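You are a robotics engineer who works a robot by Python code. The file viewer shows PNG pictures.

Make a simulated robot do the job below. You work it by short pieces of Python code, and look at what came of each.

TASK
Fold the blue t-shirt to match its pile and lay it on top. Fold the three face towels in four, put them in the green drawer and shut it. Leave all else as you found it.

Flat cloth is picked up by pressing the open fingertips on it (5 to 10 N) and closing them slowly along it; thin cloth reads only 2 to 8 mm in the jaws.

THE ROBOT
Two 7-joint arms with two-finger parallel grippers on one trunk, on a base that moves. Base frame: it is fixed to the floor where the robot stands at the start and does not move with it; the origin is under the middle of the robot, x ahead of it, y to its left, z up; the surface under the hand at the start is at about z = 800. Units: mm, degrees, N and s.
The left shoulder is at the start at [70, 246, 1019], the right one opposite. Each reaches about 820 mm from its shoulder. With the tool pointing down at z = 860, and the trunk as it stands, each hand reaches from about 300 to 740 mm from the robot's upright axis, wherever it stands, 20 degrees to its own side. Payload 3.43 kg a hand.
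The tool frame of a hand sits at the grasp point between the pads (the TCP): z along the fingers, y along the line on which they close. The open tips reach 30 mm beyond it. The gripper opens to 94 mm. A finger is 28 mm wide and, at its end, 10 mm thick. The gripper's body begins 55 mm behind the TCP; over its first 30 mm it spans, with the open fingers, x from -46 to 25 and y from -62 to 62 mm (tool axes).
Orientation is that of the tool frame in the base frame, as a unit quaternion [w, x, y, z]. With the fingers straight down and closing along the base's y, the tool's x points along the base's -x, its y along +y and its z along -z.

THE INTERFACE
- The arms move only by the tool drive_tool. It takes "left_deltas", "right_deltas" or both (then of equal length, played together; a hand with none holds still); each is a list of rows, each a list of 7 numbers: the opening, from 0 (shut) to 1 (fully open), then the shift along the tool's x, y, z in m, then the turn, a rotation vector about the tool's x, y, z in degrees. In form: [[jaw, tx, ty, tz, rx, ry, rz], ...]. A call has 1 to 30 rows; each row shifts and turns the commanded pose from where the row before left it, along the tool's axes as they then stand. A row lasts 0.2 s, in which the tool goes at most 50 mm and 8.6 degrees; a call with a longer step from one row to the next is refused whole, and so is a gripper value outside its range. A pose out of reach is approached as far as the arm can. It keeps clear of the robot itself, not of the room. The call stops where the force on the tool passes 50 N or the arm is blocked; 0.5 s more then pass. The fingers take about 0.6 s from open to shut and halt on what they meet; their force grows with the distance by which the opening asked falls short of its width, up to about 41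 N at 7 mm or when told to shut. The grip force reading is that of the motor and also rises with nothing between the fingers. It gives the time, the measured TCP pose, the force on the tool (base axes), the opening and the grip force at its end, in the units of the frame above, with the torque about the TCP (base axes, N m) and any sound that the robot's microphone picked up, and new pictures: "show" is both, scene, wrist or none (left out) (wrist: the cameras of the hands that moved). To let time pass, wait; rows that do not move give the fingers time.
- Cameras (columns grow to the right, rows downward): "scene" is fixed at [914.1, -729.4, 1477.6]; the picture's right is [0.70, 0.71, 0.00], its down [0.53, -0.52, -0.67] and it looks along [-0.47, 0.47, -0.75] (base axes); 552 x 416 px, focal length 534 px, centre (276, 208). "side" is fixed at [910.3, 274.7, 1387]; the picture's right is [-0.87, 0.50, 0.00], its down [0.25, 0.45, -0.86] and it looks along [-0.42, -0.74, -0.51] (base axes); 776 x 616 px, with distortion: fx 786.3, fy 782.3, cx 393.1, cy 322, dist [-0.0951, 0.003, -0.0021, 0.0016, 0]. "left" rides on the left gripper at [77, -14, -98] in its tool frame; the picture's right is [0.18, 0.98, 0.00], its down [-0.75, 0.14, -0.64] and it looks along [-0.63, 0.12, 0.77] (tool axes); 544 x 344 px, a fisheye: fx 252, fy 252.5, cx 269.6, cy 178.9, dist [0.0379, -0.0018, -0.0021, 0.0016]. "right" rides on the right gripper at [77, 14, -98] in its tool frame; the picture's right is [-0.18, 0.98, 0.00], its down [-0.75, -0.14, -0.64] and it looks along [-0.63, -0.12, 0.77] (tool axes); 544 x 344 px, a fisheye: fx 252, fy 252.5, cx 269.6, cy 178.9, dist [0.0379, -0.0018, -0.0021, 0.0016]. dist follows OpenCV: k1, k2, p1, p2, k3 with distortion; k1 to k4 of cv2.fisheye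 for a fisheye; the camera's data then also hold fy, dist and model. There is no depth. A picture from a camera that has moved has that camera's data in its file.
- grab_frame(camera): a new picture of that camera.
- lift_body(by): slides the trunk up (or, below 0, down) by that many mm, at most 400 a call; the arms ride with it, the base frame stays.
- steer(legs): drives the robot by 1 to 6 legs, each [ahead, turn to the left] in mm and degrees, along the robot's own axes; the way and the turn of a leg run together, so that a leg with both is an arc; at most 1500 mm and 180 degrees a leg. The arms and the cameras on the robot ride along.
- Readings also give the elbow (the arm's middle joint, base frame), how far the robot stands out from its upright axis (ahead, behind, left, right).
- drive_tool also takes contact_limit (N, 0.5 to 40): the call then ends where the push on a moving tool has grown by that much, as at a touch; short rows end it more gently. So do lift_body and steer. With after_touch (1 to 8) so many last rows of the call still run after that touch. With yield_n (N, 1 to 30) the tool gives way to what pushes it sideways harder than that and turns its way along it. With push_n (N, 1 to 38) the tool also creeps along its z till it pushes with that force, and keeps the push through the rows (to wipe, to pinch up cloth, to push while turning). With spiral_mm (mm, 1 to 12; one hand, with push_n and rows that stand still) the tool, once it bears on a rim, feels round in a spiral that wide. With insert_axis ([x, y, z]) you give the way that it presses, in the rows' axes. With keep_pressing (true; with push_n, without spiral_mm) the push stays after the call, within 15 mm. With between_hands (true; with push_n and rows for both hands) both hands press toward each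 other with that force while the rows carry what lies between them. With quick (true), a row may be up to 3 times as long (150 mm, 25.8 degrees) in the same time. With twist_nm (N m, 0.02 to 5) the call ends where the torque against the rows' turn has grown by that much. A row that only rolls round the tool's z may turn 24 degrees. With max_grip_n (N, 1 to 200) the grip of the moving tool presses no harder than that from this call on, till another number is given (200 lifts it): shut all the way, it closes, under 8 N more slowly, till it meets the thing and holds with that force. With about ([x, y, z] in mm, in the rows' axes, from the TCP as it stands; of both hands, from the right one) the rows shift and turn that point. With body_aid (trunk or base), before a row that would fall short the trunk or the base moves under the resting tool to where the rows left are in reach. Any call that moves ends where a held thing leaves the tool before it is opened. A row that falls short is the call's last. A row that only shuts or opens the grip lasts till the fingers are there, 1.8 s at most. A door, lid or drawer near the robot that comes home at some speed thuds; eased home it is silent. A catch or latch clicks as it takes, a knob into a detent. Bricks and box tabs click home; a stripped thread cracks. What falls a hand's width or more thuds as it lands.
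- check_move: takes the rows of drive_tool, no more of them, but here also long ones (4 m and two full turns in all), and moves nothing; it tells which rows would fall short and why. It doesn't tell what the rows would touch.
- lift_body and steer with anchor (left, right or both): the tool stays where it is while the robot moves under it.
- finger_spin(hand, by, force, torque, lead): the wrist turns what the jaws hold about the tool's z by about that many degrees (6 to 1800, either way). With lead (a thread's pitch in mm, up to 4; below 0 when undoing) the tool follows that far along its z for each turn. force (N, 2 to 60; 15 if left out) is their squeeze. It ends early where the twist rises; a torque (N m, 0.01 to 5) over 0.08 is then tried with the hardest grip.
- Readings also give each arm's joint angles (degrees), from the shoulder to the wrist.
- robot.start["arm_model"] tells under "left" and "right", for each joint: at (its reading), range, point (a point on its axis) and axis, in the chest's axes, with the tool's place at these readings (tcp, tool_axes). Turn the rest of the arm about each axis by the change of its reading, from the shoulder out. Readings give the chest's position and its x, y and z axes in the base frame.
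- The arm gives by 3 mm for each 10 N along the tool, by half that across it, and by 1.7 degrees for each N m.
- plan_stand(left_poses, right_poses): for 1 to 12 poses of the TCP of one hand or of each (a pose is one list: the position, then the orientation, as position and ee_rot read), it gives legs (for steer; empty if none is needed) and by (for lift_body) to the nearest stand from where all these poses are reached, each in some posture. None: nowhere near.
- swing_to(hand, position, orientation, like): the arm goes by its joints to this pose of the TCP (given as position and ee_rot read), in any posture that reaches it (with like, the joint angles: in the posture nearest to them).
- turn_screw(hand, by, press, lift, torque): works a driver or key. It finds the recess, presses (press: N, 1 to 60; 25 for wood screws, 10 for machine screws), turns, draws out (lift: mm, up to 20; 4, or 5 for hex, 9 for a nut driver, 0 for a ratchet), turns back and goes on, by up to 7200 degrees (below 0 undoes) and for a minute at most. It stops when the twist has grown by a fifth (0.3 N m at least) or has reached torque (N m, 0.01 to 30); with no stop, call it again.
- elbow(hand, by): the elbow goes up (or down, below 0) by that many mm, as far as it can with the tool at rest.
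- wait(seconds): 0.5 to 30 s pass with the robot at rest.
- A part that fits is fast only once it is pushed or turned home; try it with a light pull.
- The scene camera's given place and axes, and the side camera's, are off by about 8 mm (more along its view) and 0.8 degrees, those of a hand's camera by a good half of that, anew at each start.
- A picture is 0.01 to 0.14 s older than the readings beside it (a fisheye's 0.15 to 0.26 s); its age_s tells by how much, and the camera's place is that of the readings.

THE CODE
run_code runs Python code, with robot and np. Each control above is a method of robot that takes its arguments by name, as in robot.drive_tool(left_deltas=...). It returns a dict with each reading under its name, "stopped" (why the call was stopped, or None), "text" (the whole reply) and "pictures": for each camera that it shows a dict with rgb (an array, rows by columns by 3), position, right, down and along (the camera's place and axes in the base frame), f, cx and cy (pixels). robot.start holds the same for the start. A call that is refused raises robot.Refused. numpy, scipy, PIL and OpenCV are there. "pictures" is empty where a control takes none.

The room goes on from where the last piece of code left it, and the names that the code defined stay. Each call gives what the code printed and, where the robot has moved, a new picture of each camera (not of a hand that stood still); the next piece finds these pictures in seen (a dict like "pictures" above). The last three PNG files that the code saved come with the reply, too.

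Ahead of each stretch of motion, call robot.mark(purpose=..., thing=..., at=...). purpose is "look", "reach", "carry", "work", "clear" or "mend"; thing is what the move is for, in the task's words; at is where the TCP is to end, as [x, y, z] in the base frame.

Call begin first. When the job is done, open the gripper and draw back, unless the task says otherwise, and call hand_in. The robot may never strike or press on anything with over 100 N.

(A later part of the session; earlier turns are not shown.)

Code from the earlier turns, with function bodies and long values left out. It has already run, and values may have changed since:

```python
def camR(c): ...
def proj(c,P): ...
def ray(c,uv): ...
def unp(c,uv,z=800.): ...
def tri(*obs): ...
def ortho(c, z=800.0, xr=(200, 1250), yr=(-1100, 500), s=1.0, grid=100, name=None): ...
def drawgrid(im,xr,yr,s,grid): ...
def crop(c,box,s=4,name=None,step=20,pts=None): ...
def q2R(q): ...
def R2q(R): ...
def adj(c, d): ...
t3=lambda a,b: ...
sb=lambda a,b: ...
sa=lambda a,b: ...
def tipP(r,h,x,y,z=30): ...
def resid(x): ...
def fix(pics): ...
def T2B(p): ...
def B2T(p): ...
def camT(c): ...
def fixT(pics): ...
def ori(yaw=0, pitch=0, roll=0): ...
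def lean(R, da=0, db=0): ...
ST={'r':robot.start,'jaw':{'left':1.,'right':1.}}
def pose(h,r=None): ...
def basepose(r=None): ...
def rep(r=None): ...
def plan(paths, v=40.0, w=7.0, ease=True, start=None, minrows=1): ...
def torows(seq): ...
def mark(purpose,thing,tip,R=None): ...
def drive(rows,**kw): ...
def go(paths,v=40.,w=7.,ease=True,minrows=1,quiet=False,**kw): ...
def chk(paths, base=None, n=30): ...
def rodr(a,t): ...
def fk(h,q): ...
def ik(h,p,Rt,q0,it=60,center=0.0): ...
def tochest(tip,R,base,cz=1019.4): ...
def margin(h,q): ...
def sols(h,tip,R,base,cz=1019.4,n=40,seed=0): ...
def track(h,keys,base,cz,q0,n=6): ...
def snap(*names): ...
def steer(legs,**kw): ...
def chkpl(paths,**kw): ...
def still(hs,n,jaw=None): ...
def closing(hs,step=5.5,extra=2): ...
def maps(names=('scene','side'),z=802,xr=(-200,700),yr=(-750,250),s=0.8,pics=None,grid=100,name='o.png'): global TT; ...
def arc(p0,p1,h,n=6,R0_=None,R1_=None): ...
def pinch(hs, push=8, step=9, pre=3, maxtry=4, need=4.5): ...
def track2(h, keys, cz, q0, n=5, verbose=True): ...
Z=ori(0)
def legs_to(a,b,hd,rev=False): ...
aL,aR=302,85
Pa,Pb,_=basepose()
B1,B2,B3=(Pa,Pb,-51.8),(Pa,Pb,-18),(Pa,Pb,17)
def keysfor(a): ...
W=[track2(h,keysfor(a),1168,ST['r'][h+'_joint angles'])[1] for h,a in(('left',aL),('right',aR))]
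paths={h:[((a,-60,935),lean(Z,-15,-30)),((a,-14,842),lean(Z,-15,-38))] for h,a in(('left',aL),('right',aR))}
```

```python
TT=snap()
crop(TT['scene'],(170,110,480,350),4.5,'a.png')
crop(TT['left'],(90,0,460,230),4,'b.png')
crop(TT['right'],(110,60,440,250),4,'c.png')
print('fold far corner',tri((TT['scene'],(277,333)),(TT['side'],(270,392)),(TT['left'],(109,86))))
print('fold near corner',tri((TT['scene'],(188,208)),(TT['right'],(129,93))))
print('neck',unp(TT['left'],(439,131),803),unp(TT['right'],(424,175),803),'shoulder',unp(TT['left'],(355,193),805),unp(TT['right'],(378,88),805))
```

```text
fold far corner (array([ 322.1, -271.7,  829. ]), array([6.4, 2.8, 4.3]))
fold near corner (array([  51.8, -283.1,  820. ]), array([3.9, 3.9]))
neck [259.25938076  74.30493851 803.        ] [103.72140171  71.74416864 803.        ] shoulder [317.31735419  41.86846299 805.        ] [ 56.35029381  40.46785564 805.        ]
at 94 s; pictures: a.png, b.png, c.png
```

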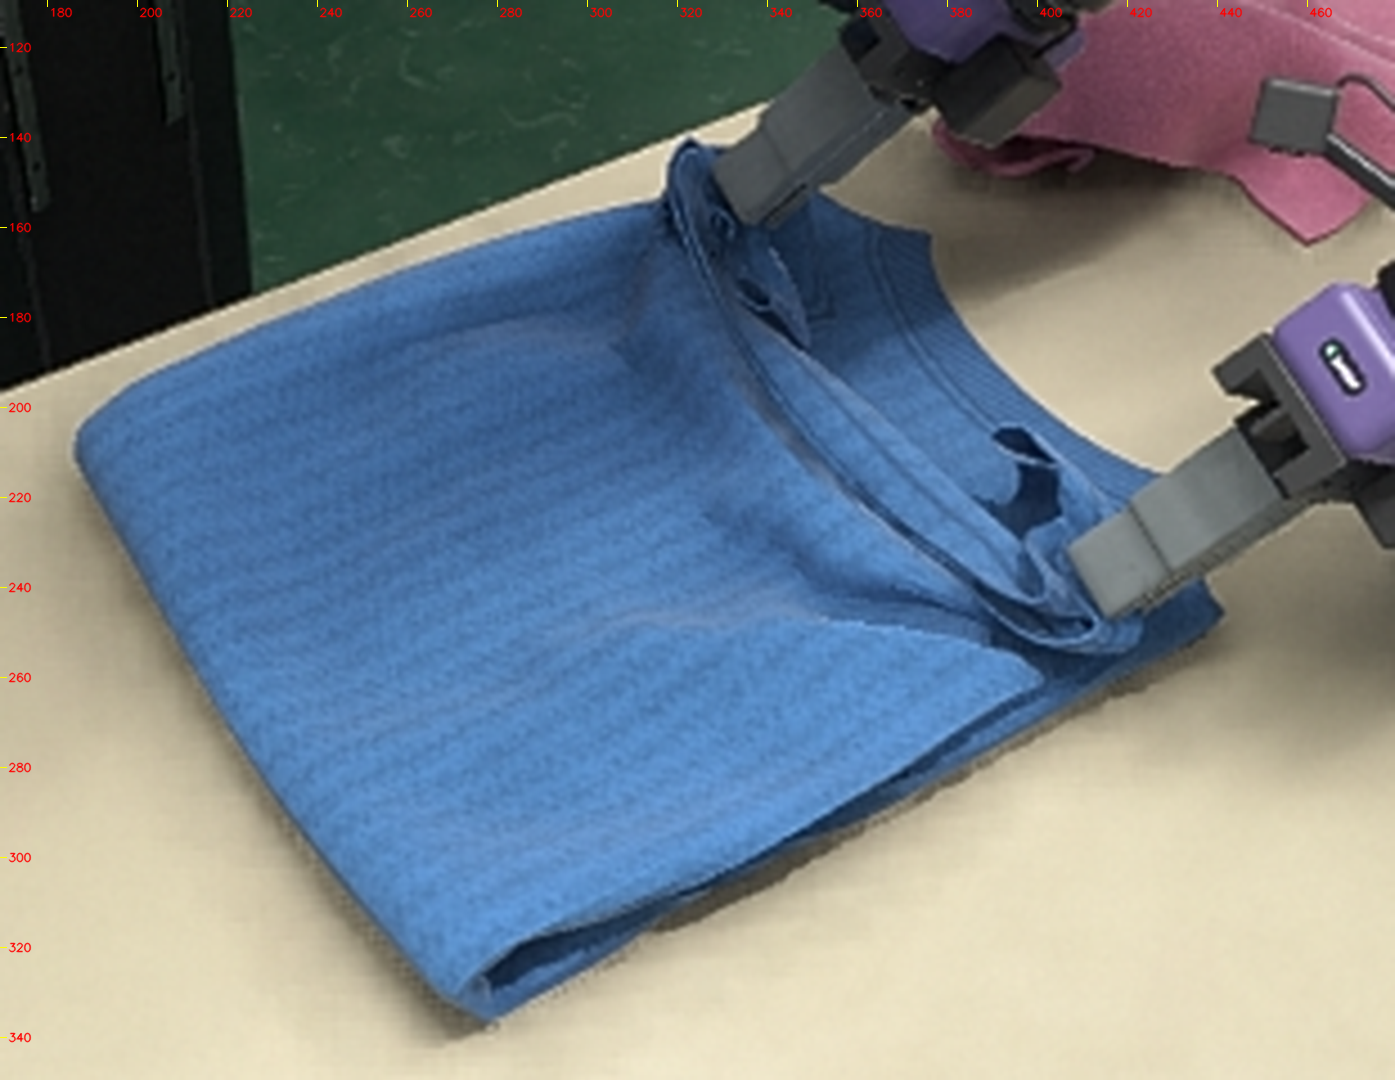

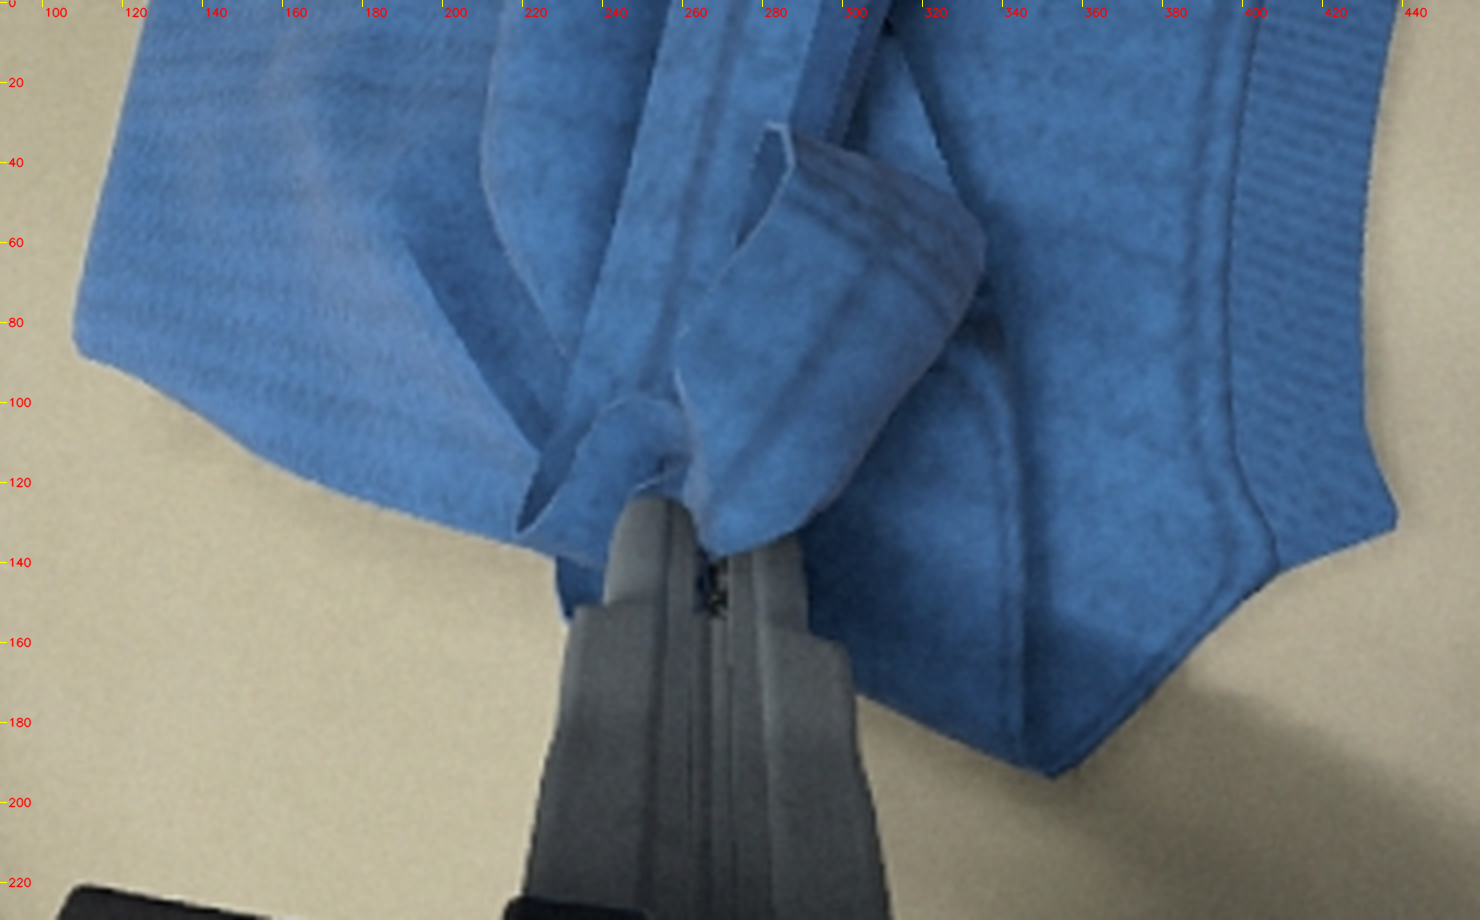

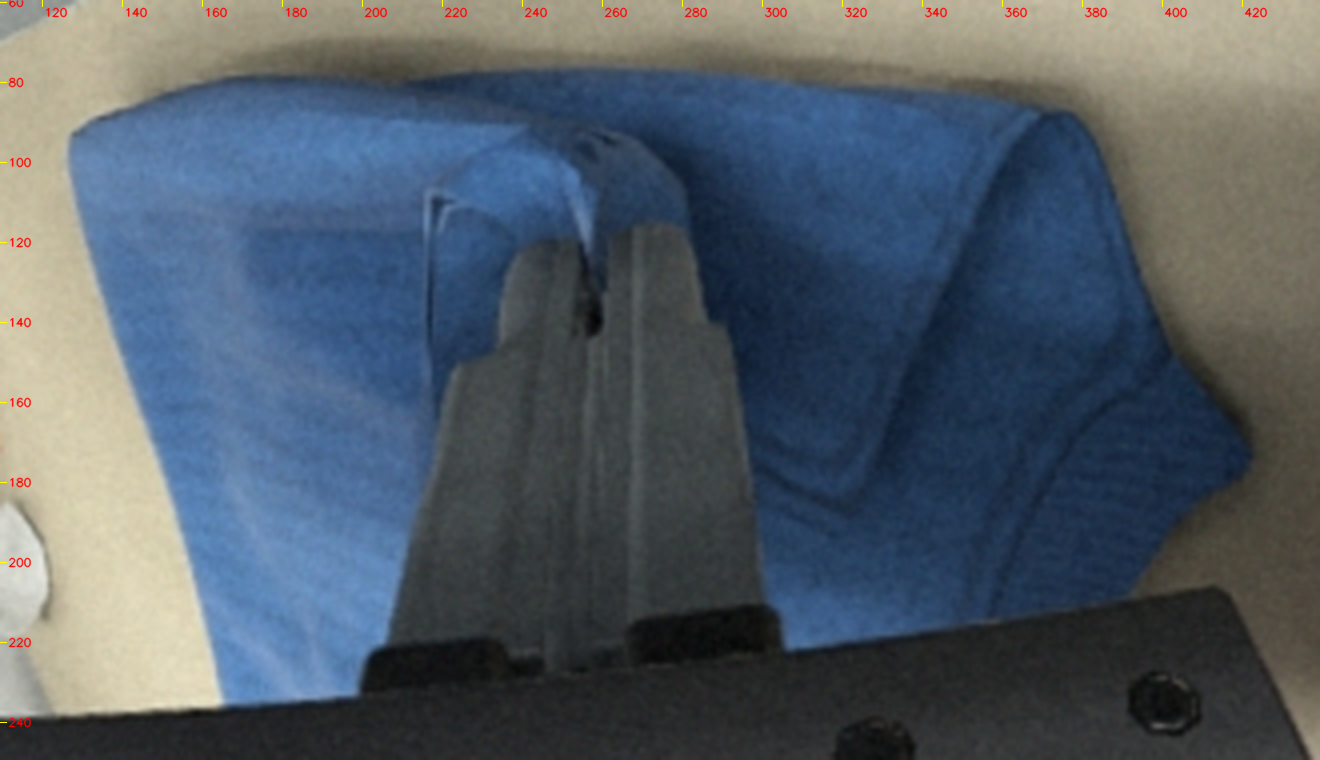

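```python
mark('clear','blue t-shirt',(aL,70,890))
r=go({h:[((a,-4,828),lean(Z,-15,-38))] for h,a in(('left',aL),('right',aR))},minrows=2,ease=False,quiet=True)
r=go({h:[((a,-1,829),lean(Z,-15,-36),20)] for h,a in(('left',aL),('right',aR))},minrows=3,ease=False,quiet=True)
paths={h:[((a,35,822),lean(Z,-15,-22),24),((a,68,824),lean(Z,-15,-8),24),((a,66,895),lean(Z,-12,0),30)] for h,a in(('left',aL),('right',aR))}
chkpl(paths,v=22)
r=go(paths,v=22)
TT=snap()
crop(TT['scene'],(170,110,480,350),4.5,'a.png')
```

```text
9 every row is in reach
t 99.1 stopped None base [-191.4 -138.1   18.6] chest z 1169.4
  left tip [302.   65.9 895. ] z [-0.21  0.   -0.98] yaw 0.2 w 28.6 gf 0.1 F [-0.4  0.3 -0.9] elb [  70.  193. 1249.] q [110, 1, 46, 67, -19, -87, 52]
  right tip [ 84.6  65.9 895.5] z [-0.21 -0.   -0.98] yaw 0.1 w 30.0 gf 0.0 F [-0.2 -2.1 -0.4] elb [ 224. -238. 1219.] q [102, 2, 71, 99, -46, -78, 130]
   ["left joints allow a turn about the tool's z of: [270.0, -140.0]", "right joints allow a turn about the tool's z of: [70.0, -340.0]"]
  rows 9 err {'left': array([ 0. , -0.1, -0. ]), 'right': array([-0.4, -0.1,  0.5])}
at 99 s; pictures: scene, right, left, side, a.png
```

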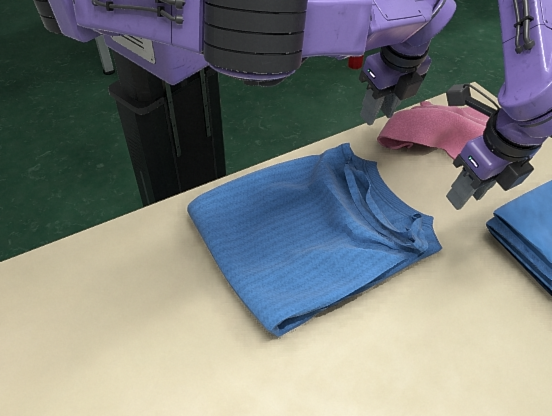

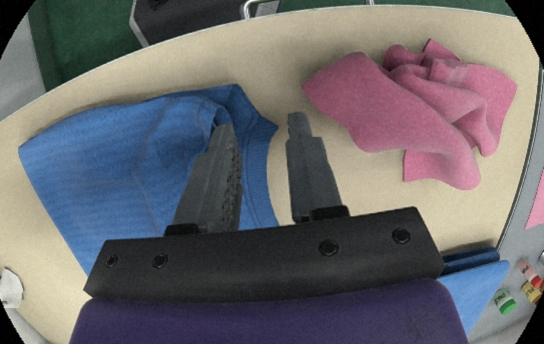

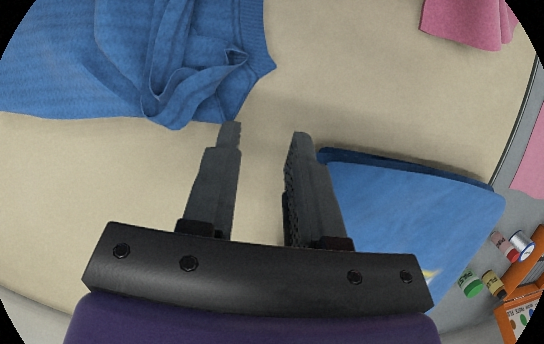

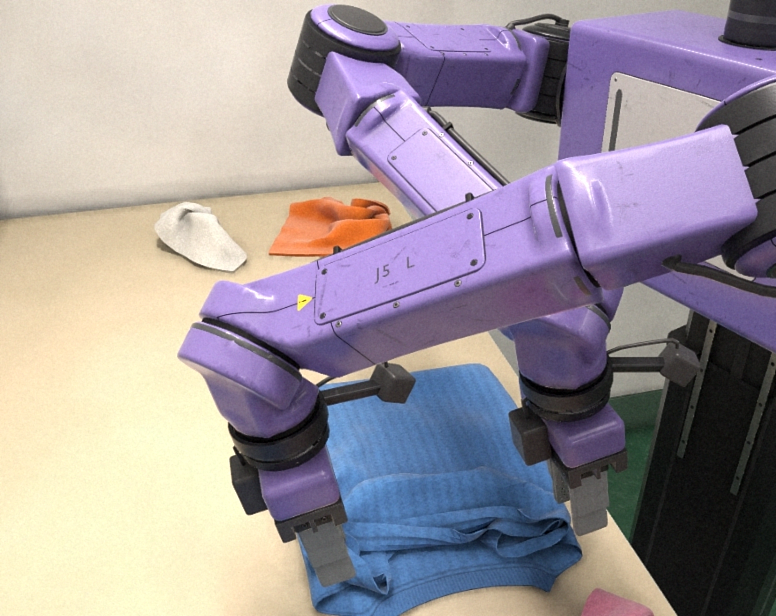

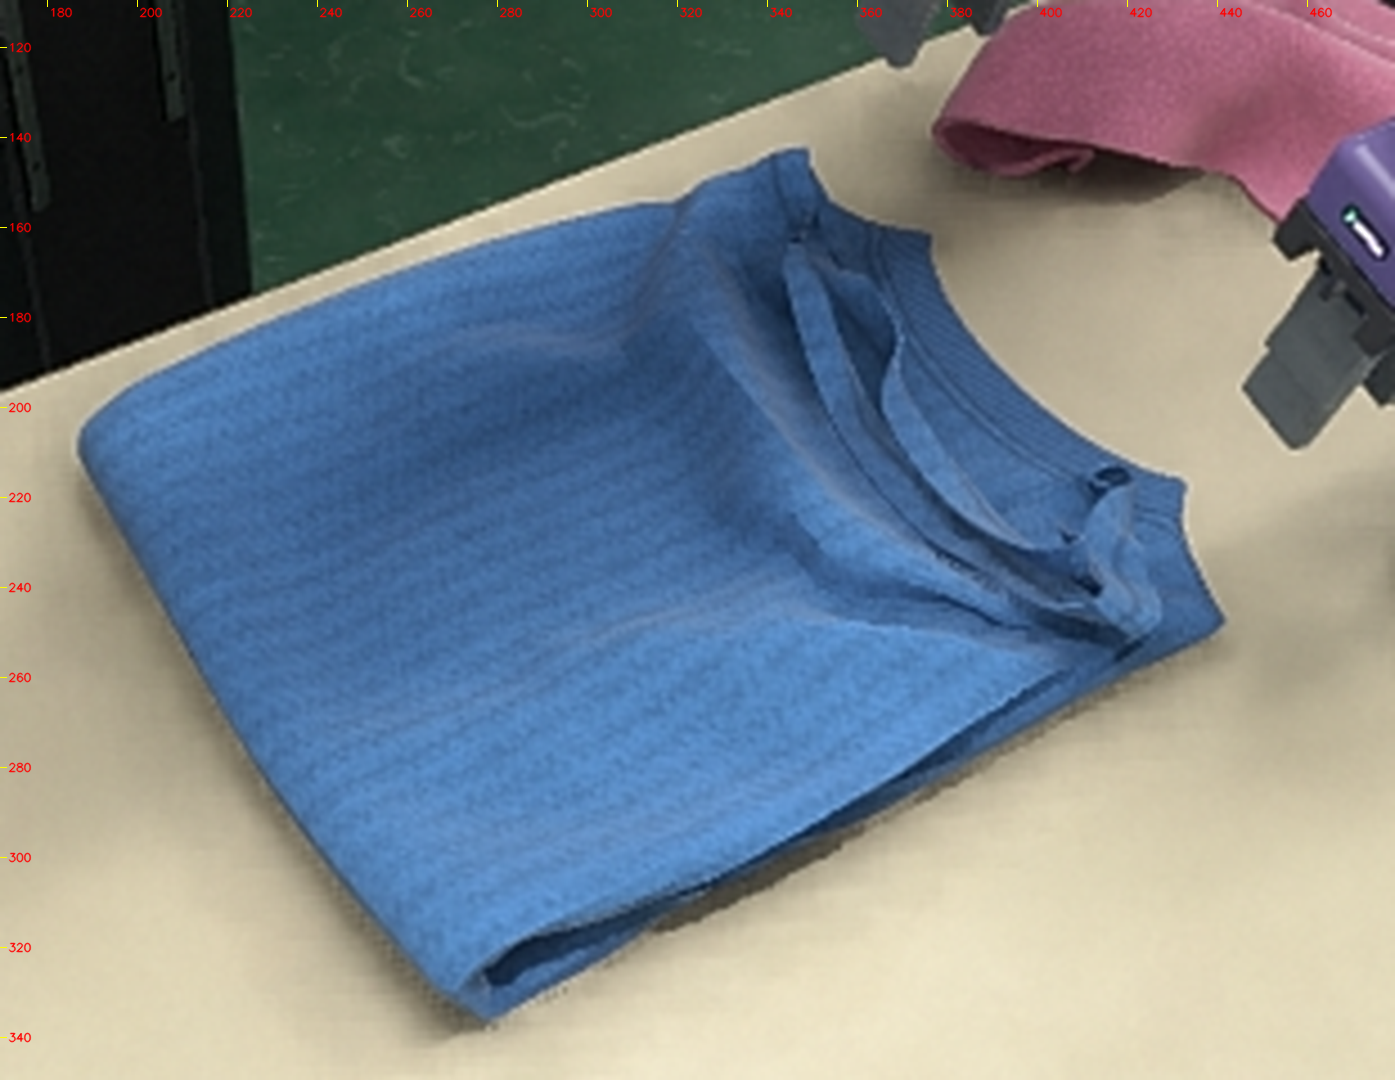

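```python
crop(TT['left'],(60,0,330,160),5.5,'a.png')
crop(TT['side'],(280,430,600,616),4.5,'b.png')
crop(TT['right'],(100,70,310,240),5,'c.png')
for n,o in [('flap corner',((TT['left'],(233,50)),(TT['scene'],(416,214)),(TT['side'],(385,588)))),('far bulge',((TT['left'],(180,128)),(TT['scene'],(422,251)))),('near corner',((TT['right'],(237,84)),(TT['scene'],(348,143))))]:
    print(n,tri(*o))
```

```text
flap corner (array([250.8,  36.5, 816.6]), array([2.7, 3.2, 4. ]))
far bulge (array([318.6,  -5.5, 825.5]), array([4.6, 4.6]))
near corner (array([ 53.7,  40.2, 820.2]), array([2.5, 2.5]))
at 99 s; pictures: a.png, b.png, c.png
```

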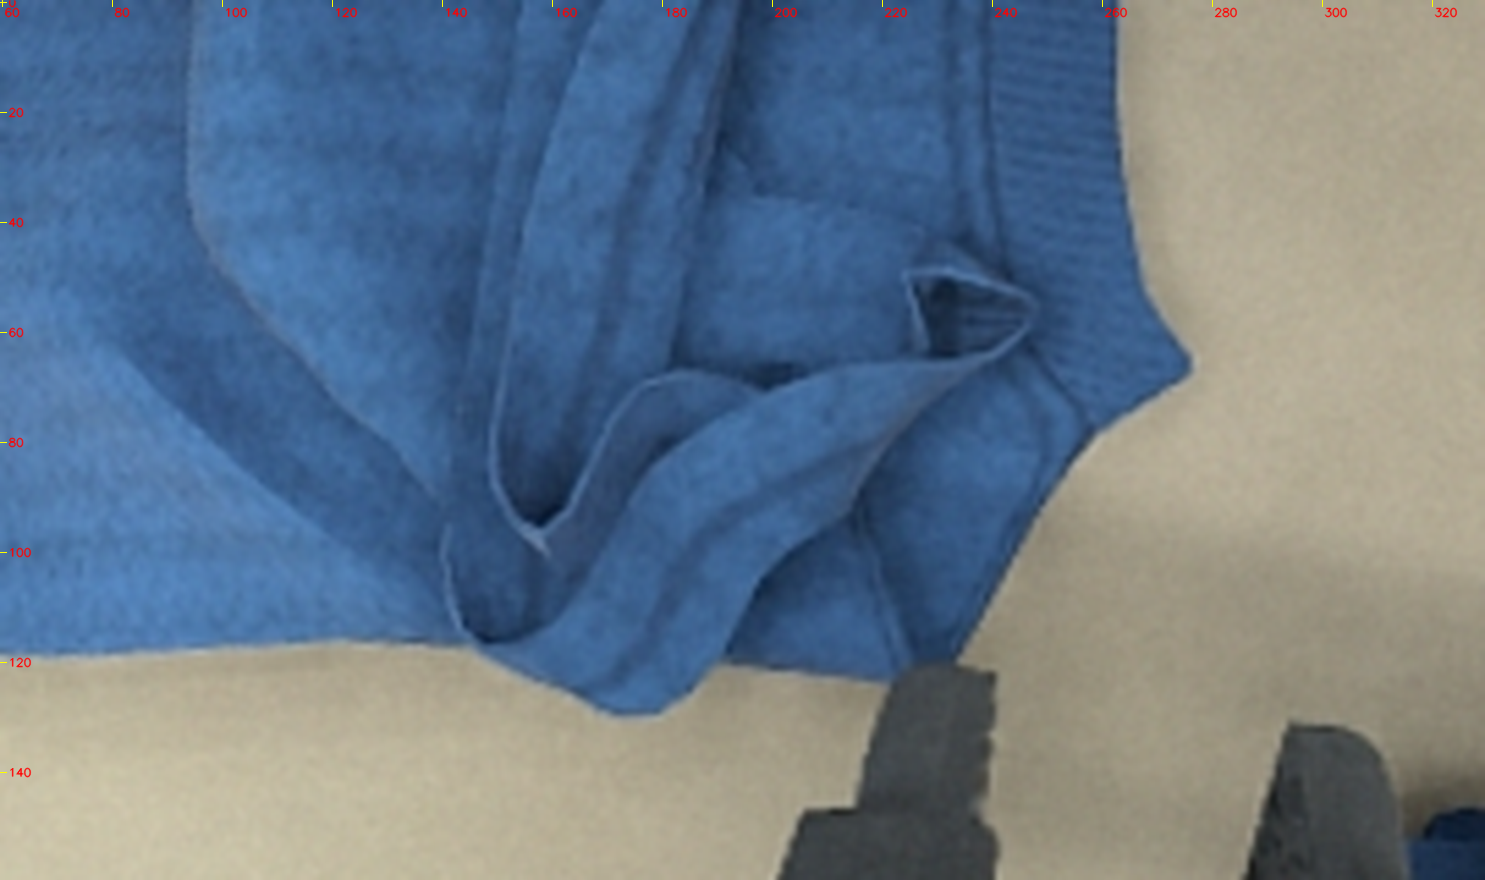

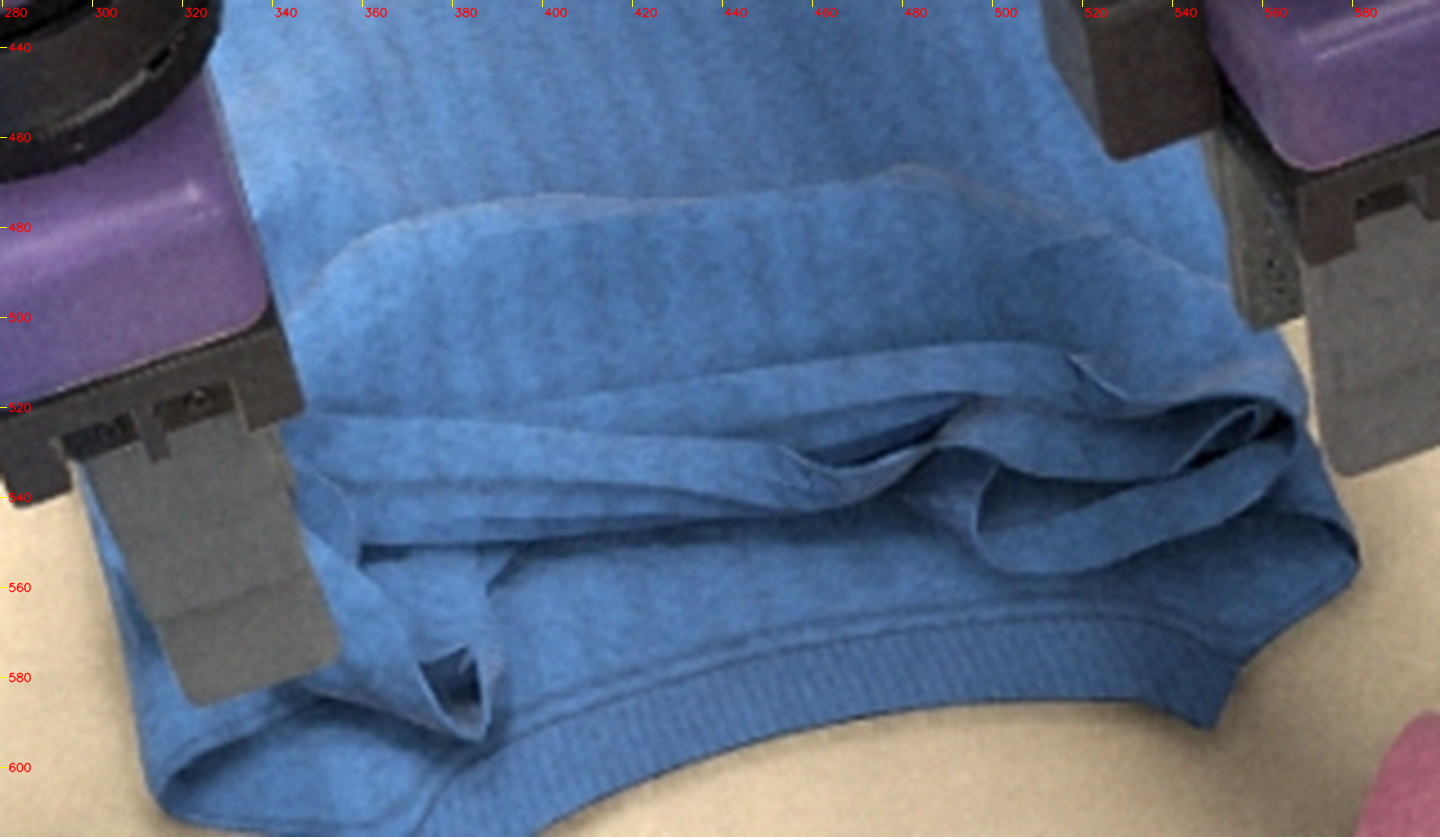

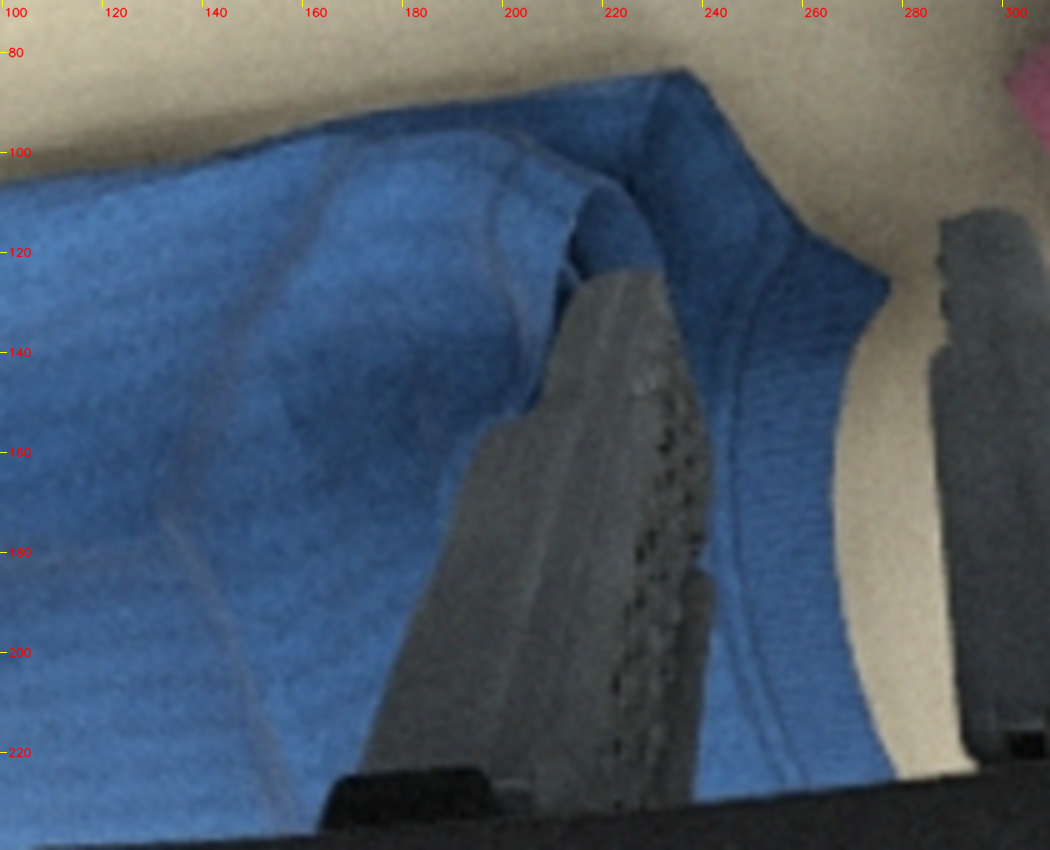

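```python
mark('mend','blue t-shirt',(292,50,822))
def st(a,da): return [((a,-20,868),lean(Z,da,-10),4),((a,-36,836),lean(Z,da,-12),4),((a,-28,817),lean(Z,da,-12),4),((a,15,816),lean(Z,da,-10),4),((a,52,821),lean(Z,da,-6),4),((a,50,880),lean(Z,da,0),10)]
paths={'left':st(292,-10),'right':st(98,-8)}
chkpl(paths,v=24)
r=go(paths,v=24)
TT=snap()
crop(TT['scene'],(170,110,480,350),4.5,'a.png')
```

```text
14 every row is in reach
t 102.6 stopped None base [-191.4 -138.    18.6] chest z 1168.7
  left tip [292.2  49.9 880. ] z [-0.17 -0.   -0.99] yaw 0.0 w 8.6 gf 0.1 F [ 0.3  0.3 -0.7] elb [  69.  193. 1253.] q [111, 1, 46, 73, -23, -80, 53]
  right tip [ 98.3  50.1 879.8] z [-0.13 -0.   -0.99] yaw -0.1 w 10.3 gf 0.0 F [-0.4 -1.3 -0.7] elb [ 226. -245. 1223.] q [103, 3, 68, 102, -52, -76, 132]
   ["left joints allow a turn about the tool's z of: [270.0, -140.0]", "right joints allow a turn about the tool's z of: [70.0, -340.0]"]
  rows 14 err {'left': array([ 0.2, -0.1,  0. ]), 'right': array([ 0.3,  0.1, -0.2])}
at 103 s; pictures: scene, right, left, side, a.png
```

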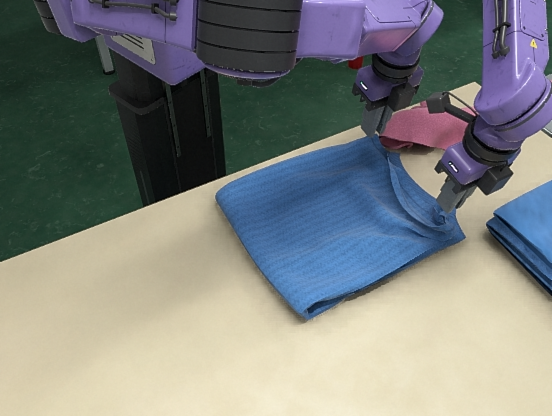

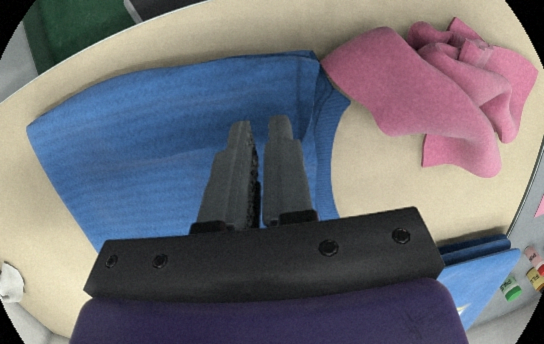

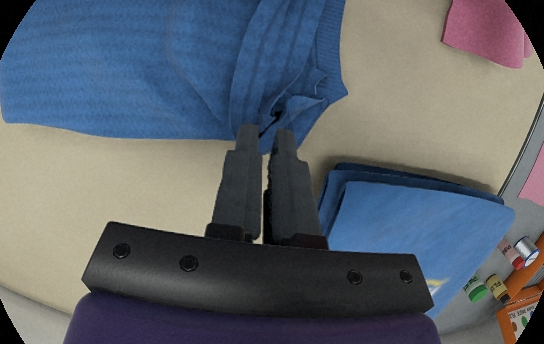

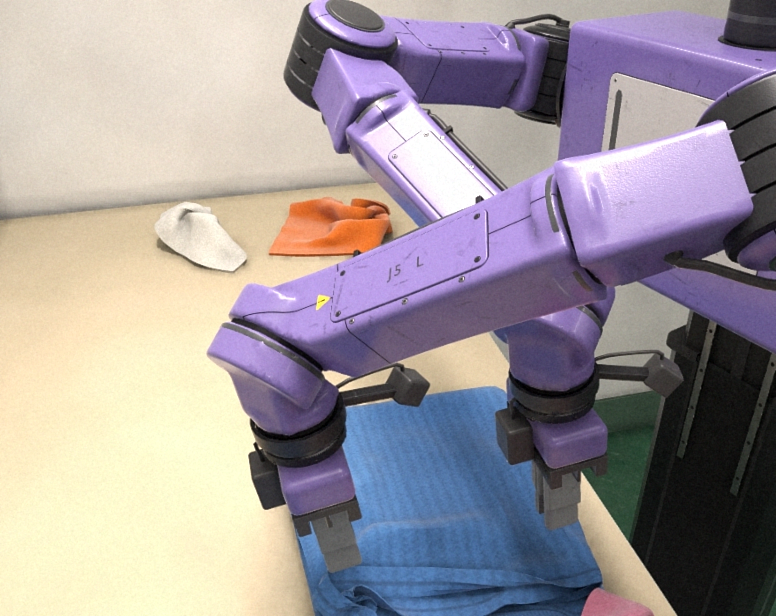

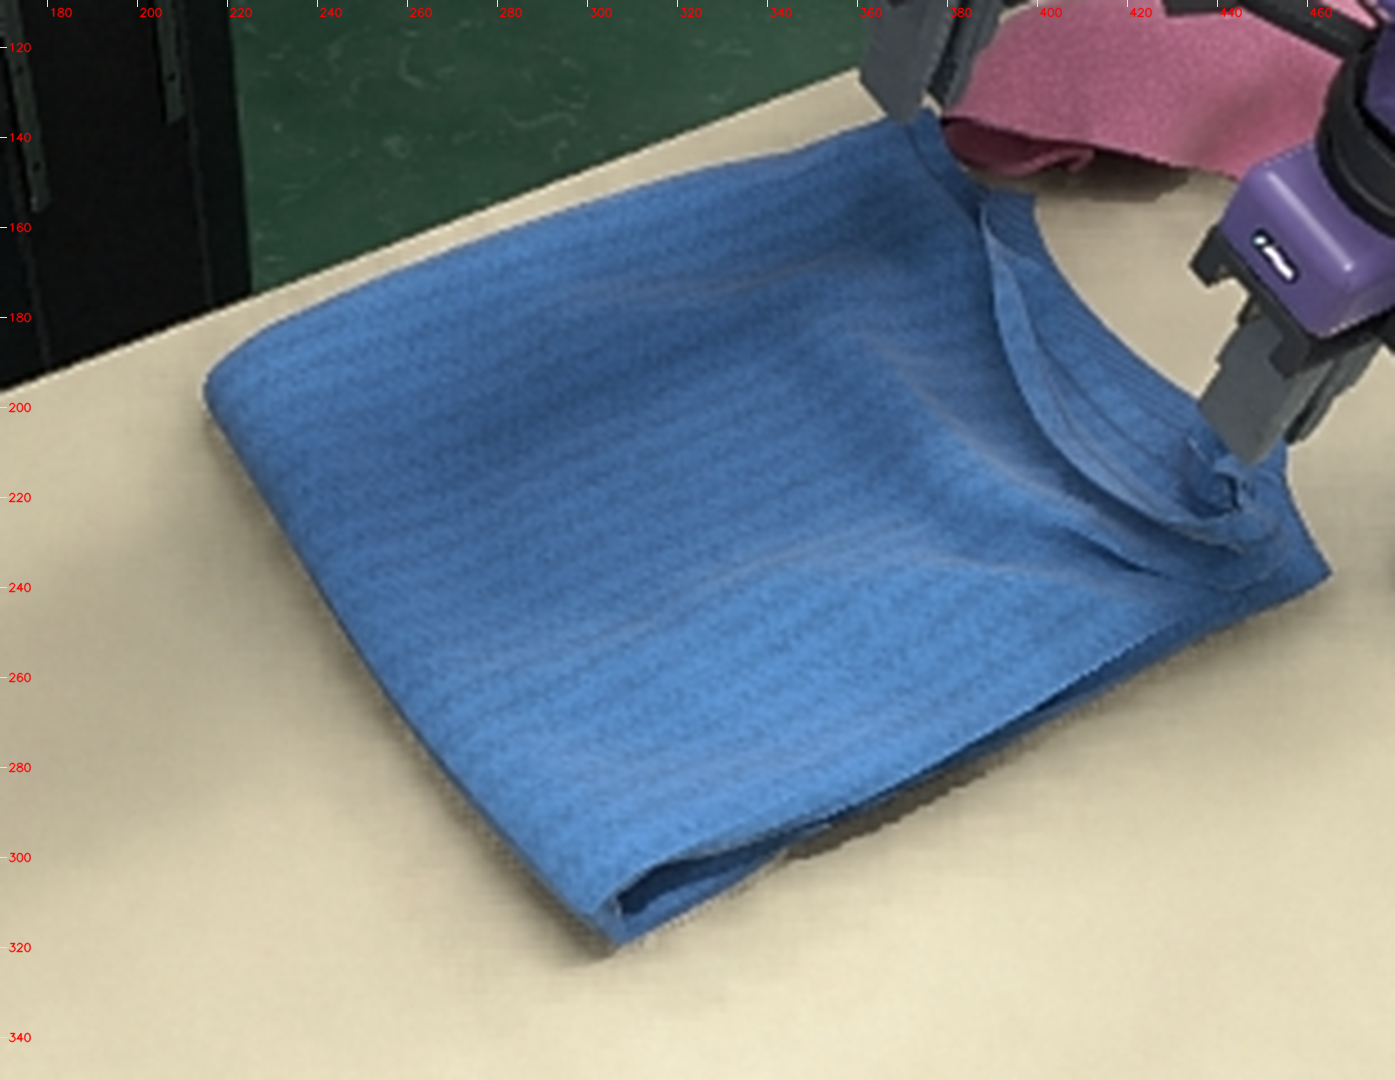

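```python
print('fold far',tri((TT['scene'],(303,314)),(TT['left'],(3,120))),'near',tri((TT['scene'],(216,196)),(TT['right'],(27,127))))
maps(('scene','side'),z=814,xr=(0,400),yr=(-300,150),s=1.6,grid=50,pics=TT)
print(ST['r']['stands out'])
for B in [(-125,85,8),(-120,70,12),(-110,60,12),(-130,100,6)]:
    for yl in (90,-90):
        out=[]
        for h,b,y in(('left',363,yl),('right',153,90)):
            Ry=ori(y); q0=[100,20,55,70,-30,-85,{'left':(150 if y>0 else -30),'right':0}[h]]
            ks=[((400,b,1190),lean(Ry,50),B),((600,b,1190),lean(Ry,75),B),((690,b,1180),lean(Ry,85),B),((690,b,1120),lean(Ry,85),B),((520,b,1000),lean(Ry,65),B),((350,b,875),lean(Ry,45),B)]
            q,w=track2(h,ks,1169,q0,verbose=(B==(-120,70,12) and (h=='left' or yl==90))); out.append(round(w,1))
        print(B,yl,out,np.hypot(B[0]-60,B[1]-350).round(0))
```

```text
fold far (array([ 319.1, -226.7,  829.6]), array([2.6, 2.6])) near (array([  47.7, -230.3,  815.6]), array([2.5, 2.5]))
[610.0, 270.0, 310.0, 310.0]
(-125, 85, 8) 90 [np.float64(0.3), np.float64(0.0)] 323.0
(-125, 85, 8) -90 [np.float64(0.3), np.float64(0.0)] 323.0
   l [ 400  363 1190] 12 q [150.  53.  51. 118. -77. -62. 161.] err 0.0 marg 11.0 elb [181. 464. 158.] wr [405. 213. 162.]
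   l [ 600  363 1190] 12 q [  88.   38.  105.   86. -131.  -53.  157.] err 0.0 marg 15.0 elb [316. 401.  -0.] wr [557. 181.  78.]
   l [ 690  363 1180] 12 q [  79.   20.  117.   58. -153.  -32.  146.] err 0.0 marg 11.0 elb [349. 319. -39.] wr [639. 164.  30.]
   l [ 690  363 1120] 12 q [  69.   17.  126.   58. -164.  -29.  143.] err 0.0 marg 0.0 elb [341. 309. -85.] wr [639. 164. -30.]
   l [ 520  363 1000] 12 q [  53.   45.  122.  104. -144.  -60.  157.] err 0.0 marg 15.0 elb [ 258.  432. -122.] wr [492. 195. -76.]
   l [350 363 875] 12 q [  39.   64.  118.  128. -136.  -70.  168.] err 0.0 marg 4.0 elb [ 176.  495. -109.] wr [ 368.  221. -138.]
   r [ 400  153 1190] 12 q [146.  15.  65. 107. -64. -89.  34.] err 0.0 marg 24.0 elb [ 239. -297.  232.] wr [361.   8. 162.]
   r [ 600  153 1190] 12 q [ 122.   14.   62.   85. -113.  -81.   32.] err 0.0 marg 37.0 elb [ 321. -292.  140.] wr [514. -24.  78.]
   r [ 690  153 1180] 12 q [ 118.    2.   45.   63. -124.  -62.   37.] err 0.0 marg 25.0 elb [ 335. -234.  119.] wr [595. -42.  30.]
   r [ 690  153 1120] 12 q [ 115.   -2.   37.   63. -126.  -61.   47.] err 0.0 marg 21.0 elb [ 341. -218.  101.] wr [595. -42. -30.]
   r [ 520  153 1000] 12 q [ 117.    8.   49.   99. -112.  -84.   57.] err 0.0 marg 31.0 elb [ 338. -265.  113.] wr [448. -10. -76.]
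   r [350 153 875] 12 q [ 106.    6.   54.  114. -101.  -94.   71.] err 0.0 marg 29.0 elb [ 354. -252.   63.] wr [ 325.   16. -138.]
(-120, 70, 12) 90 [np.float64(0.0), np.float64(0.0)] 333.0
   l [ 400  363 1190] 12 q [140.  57.  63. 118. -79. -69. -17.] err 0.0 marg 26.0 elb [196. 474. 130.] wr [405. 214. 162.]
   l [ 600  363 1190] 12 q [ 110.   38.   74.   86. -129.  -42.   -8.] err 0.0 marg 35.0 elb [304. 401.  79.] wr [557. 181.  78.]
   l [ 690  363 1180] 12 q [  96.   23.   85.   58. -154.  -27.   -6.] err 0.0 marg 10.0 elb [347. 331.  25.] wr [639. 164.  30.]
   l [ 690  363 1120] 12 q [  72.   19.  119.   58. -164.  -28.  -29.] err 0.0 marg 0.0 elb [343. 317. -72.] wr [639. 164. -30.]
   l [ 520  363 1000] 12 q [  83.   50.   86.  104. -145.  -52.   -1.] err 0.0 marg 19.0 elb [278. 449. -26.] wr [492. 195. -76.]
   l [350 363 875] 12 q [  81.   66.   74.  128. -138.  -62.    2.] err 0.0 marg 16.0 elb [212. 499. -32.] wr [ 369.  221. -138.]
(-120, 70, 12) -90 [np.float64(0.0), np.float64(0.0)] 333.0
(-110, 60, 12) 90 [np.float64(0.0), np.float64(0.0)] 336.0
(-110, 60, 12) -90 [np.float64(0.1), np.float64(0.0)] 336.0
(-130, 100, 6) 90 [np.float64(0.9), np.float64(0.0)] 314.0
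(-130, 100, 6) -90 [np.float64(0.8), np.float64(0.0)] 314.0
at 103 s; pictures: o.png
```

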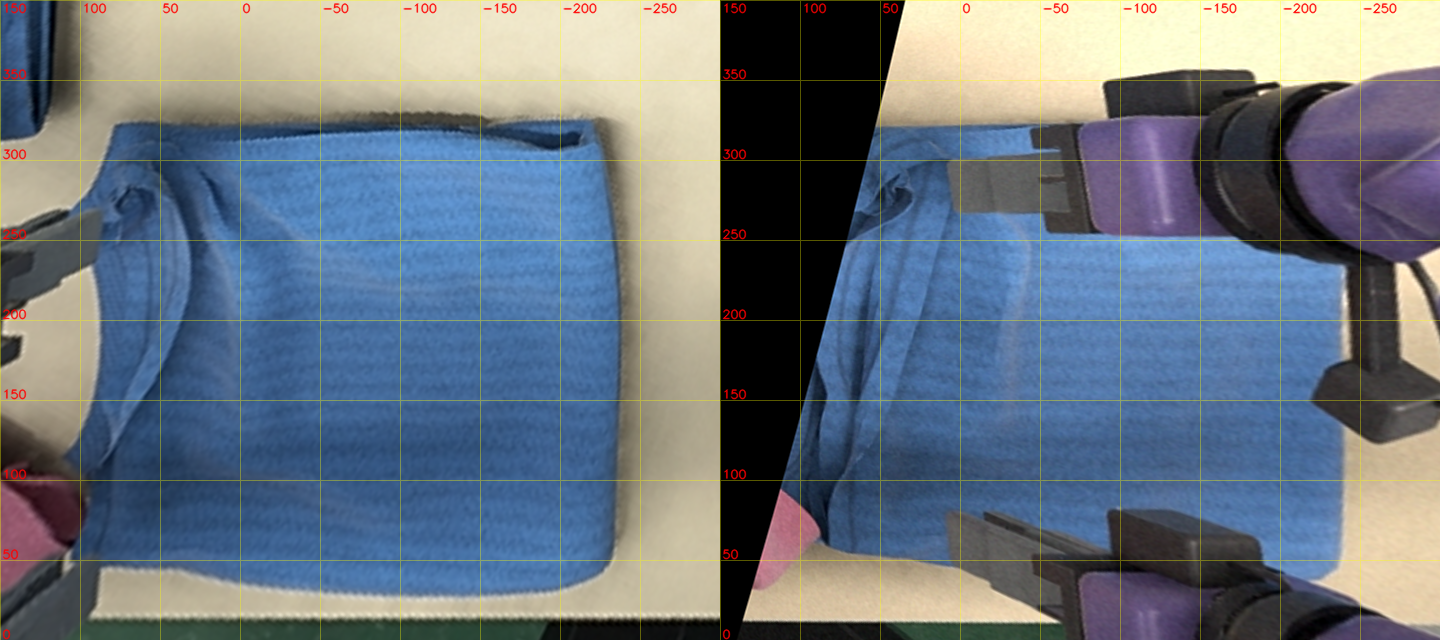

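```python
mark('reach','blue t-shirt',(288,-217,812))
r=steer([[0,-22]])
ZL=ori(180)
pl_,_=pose('left'); pr_,_=pose('right')
paths={'left':[(pl_*0.65+0.35*np.array([288,-220,875]),ori(-80),30),(pl_*0.3+0.7*np.array([288,-220,875]),ori(-135),44),((288,-220,850),lean(ZL,0,6),52)],
       'right':[(pr_*0.65+0.35*np.array([80,-222,875]),lean(Z,-5),30),(pr_*0.3+0.7*np.array([80,-222,875]),lean(Z,-2,3),44),((80,-223,850),lean(Z,0,6),52)]}
chkpl(paths,w=8.3)
r=go(paths,w=8.3)
```

```text
t 104.4 stopped None base [-184.5 -140.2   -3.5] chest z 1168.7
  left tip [ 327.6 -144.5  879.4] z [-0.16  0.06 -0.99] yaw -22.5 w 8.6 gf 0.1 F [ 0.1  0.5 -0.6] elb [ 175.   72. 1252.] q [111, 1, 46, 72, -23, -80, 53]
  right tip [148.4 -71.1 879.3] z [-0.13  0.05 -0.99] yaw -22.3 w 10.3 gf 0.1 F [-0.7 -0.9  0.3] elb [ 154. -392. 1223.] q [103, 3, 68, 102, -52, -76, 132]
21 every row is in reach
t 109.4 stopped None base [-184.5 -140.2   -3.5] chest z 1168.7
  left tip [ 287.8 -220.1  850.1] z [-0.    0.11 -0.99] yaw -180.0 w 51.6 gf 0.0 F [ 0.8  0.1 -0.8] elb [ 185.   59. 1173.] q [93, 0, 70, 75, -56, -92, -76]
  right tip [  79.9 -223.   849.9] z [-0.    0.11 -0.99] yaw 0.3 w 51.4 gf 0.0 F [0.2 0.6 0.6] elb [ 107. -550. 1210.] q [103, 35, 58, 140, -84, -71, 120]
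   ["left joints allow a turn about the tool's z of: [100.0, -210.0]", "right joints allow a turn about the tool's z of: [50.0, -290.0]"]
  rows 21 err {'left': array([-0.2, -0.1,  0.1]), 'right': array([-0.1,  0. , -0.1])}
at 109 s; pictures: scene, right, left, side
```

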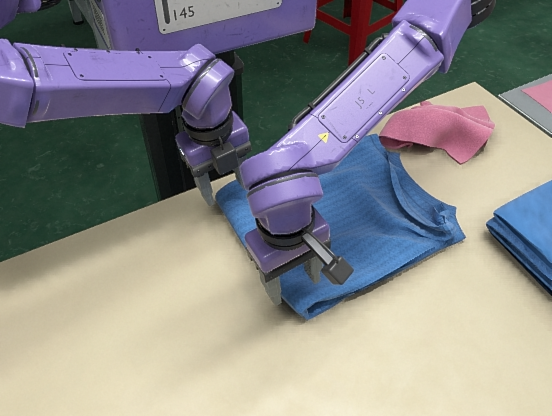

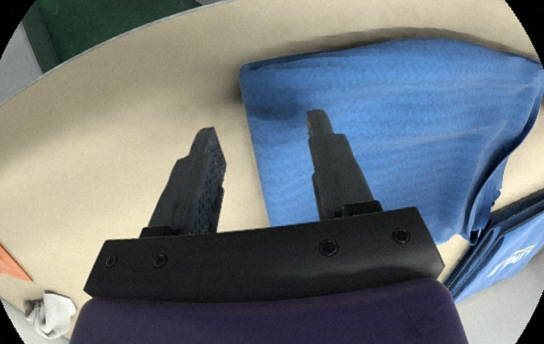

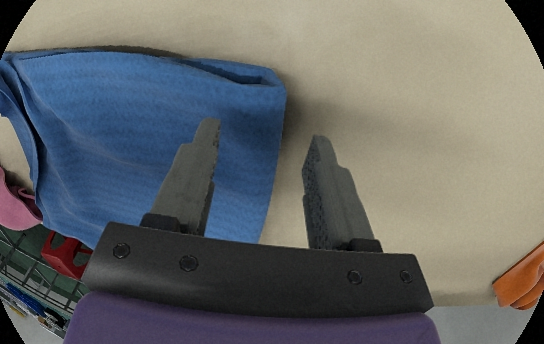

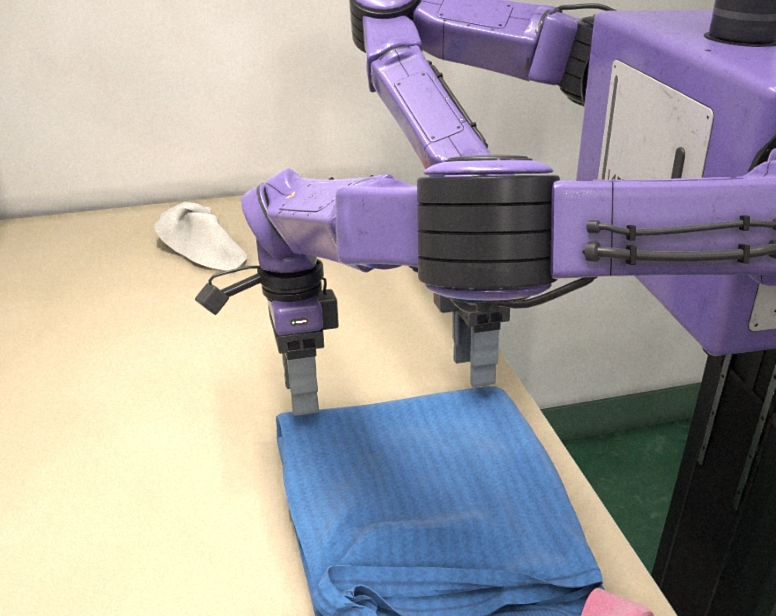

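```python
TS=fixT(seen)
print([unp(TS['left'],p,818).round(0) for p in [(286,95),(282,140),(272,195)]],[unp(TS['right'],p,818).round(0) for p in [(240,75),(248,125),(258,175)]])
r=go({'left':[((288,-216,812),lean(ZL,0,6),52)],'right':[((80,-220,812),lean(Z,0,6),52)]},v=18)
for i in range(3):
    r=drive(still(['left','right'],4),push_n=6)
    F={h:r[h+'_wrist_force'][2] for h in('left','right')}; print(F,{h:pose(h)[0].round(1) for h in F})
    if min(F.values())>3.5: break
```

```text
[array([ 309., -229.,  818.]), array([ 275., -233.,  818.]), array([ 220., -237.,  818.])] [array([  47., -231.,  818.]), array([  83., -234.,  818.]), array([ 129., -236.,  818.])]
t 110.8 stopped None base [-184.5 -140.2   -3.5] chest z 1168.8
  left tip [ 287.8 -216.2  812.1] z [-0.    0.11 -0.99] yaw -180.0 w 51.6 gf 0.1 F [ 0.9 -0.1 -0.8] elb [ 184.   55. 1155.] q [90, -1, 67, 73, -59, -88, -78]
  right tip [  80.2 -220.2  811.9] z [-0.    0.11 -0.99] yaw -0.2 w 51.4 gf 0.0 F [-0.1 -0.   0.9] elb [ 117. -538. 1188.] q [98, 32, 54, 136, -92, -68, 122]
   ["left joints allow a turn about the tool's z of: [100.0, -230.0]", "right joints allow a turn about the tool's z of: [50.0, -290.0]"]
  rows 4 err {'left': array([-0.2, -0.2,  0.1]), 'right': array([ 0.2, -0.2, -0.1])}
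{'left': 5.0, 'right': 1.8} {'left': array([ 288.2, -215.5,  805.1]), 'right': array([  80. , -220.4,  809.1])}
{'left': 5.7, 'right': 2.4} {'left': array([ 288.1, -215.6,  804.9]), 'right': array([  80. , -219.8,  807.4])}
{'left': 5.9, 'right': 3.7} {'left': array([ 288.1, -215.6,  804.9]), 'right': array([  79.6, -220. ,  806.2])}
at 114 s; pictures: scene, right, left, side
```

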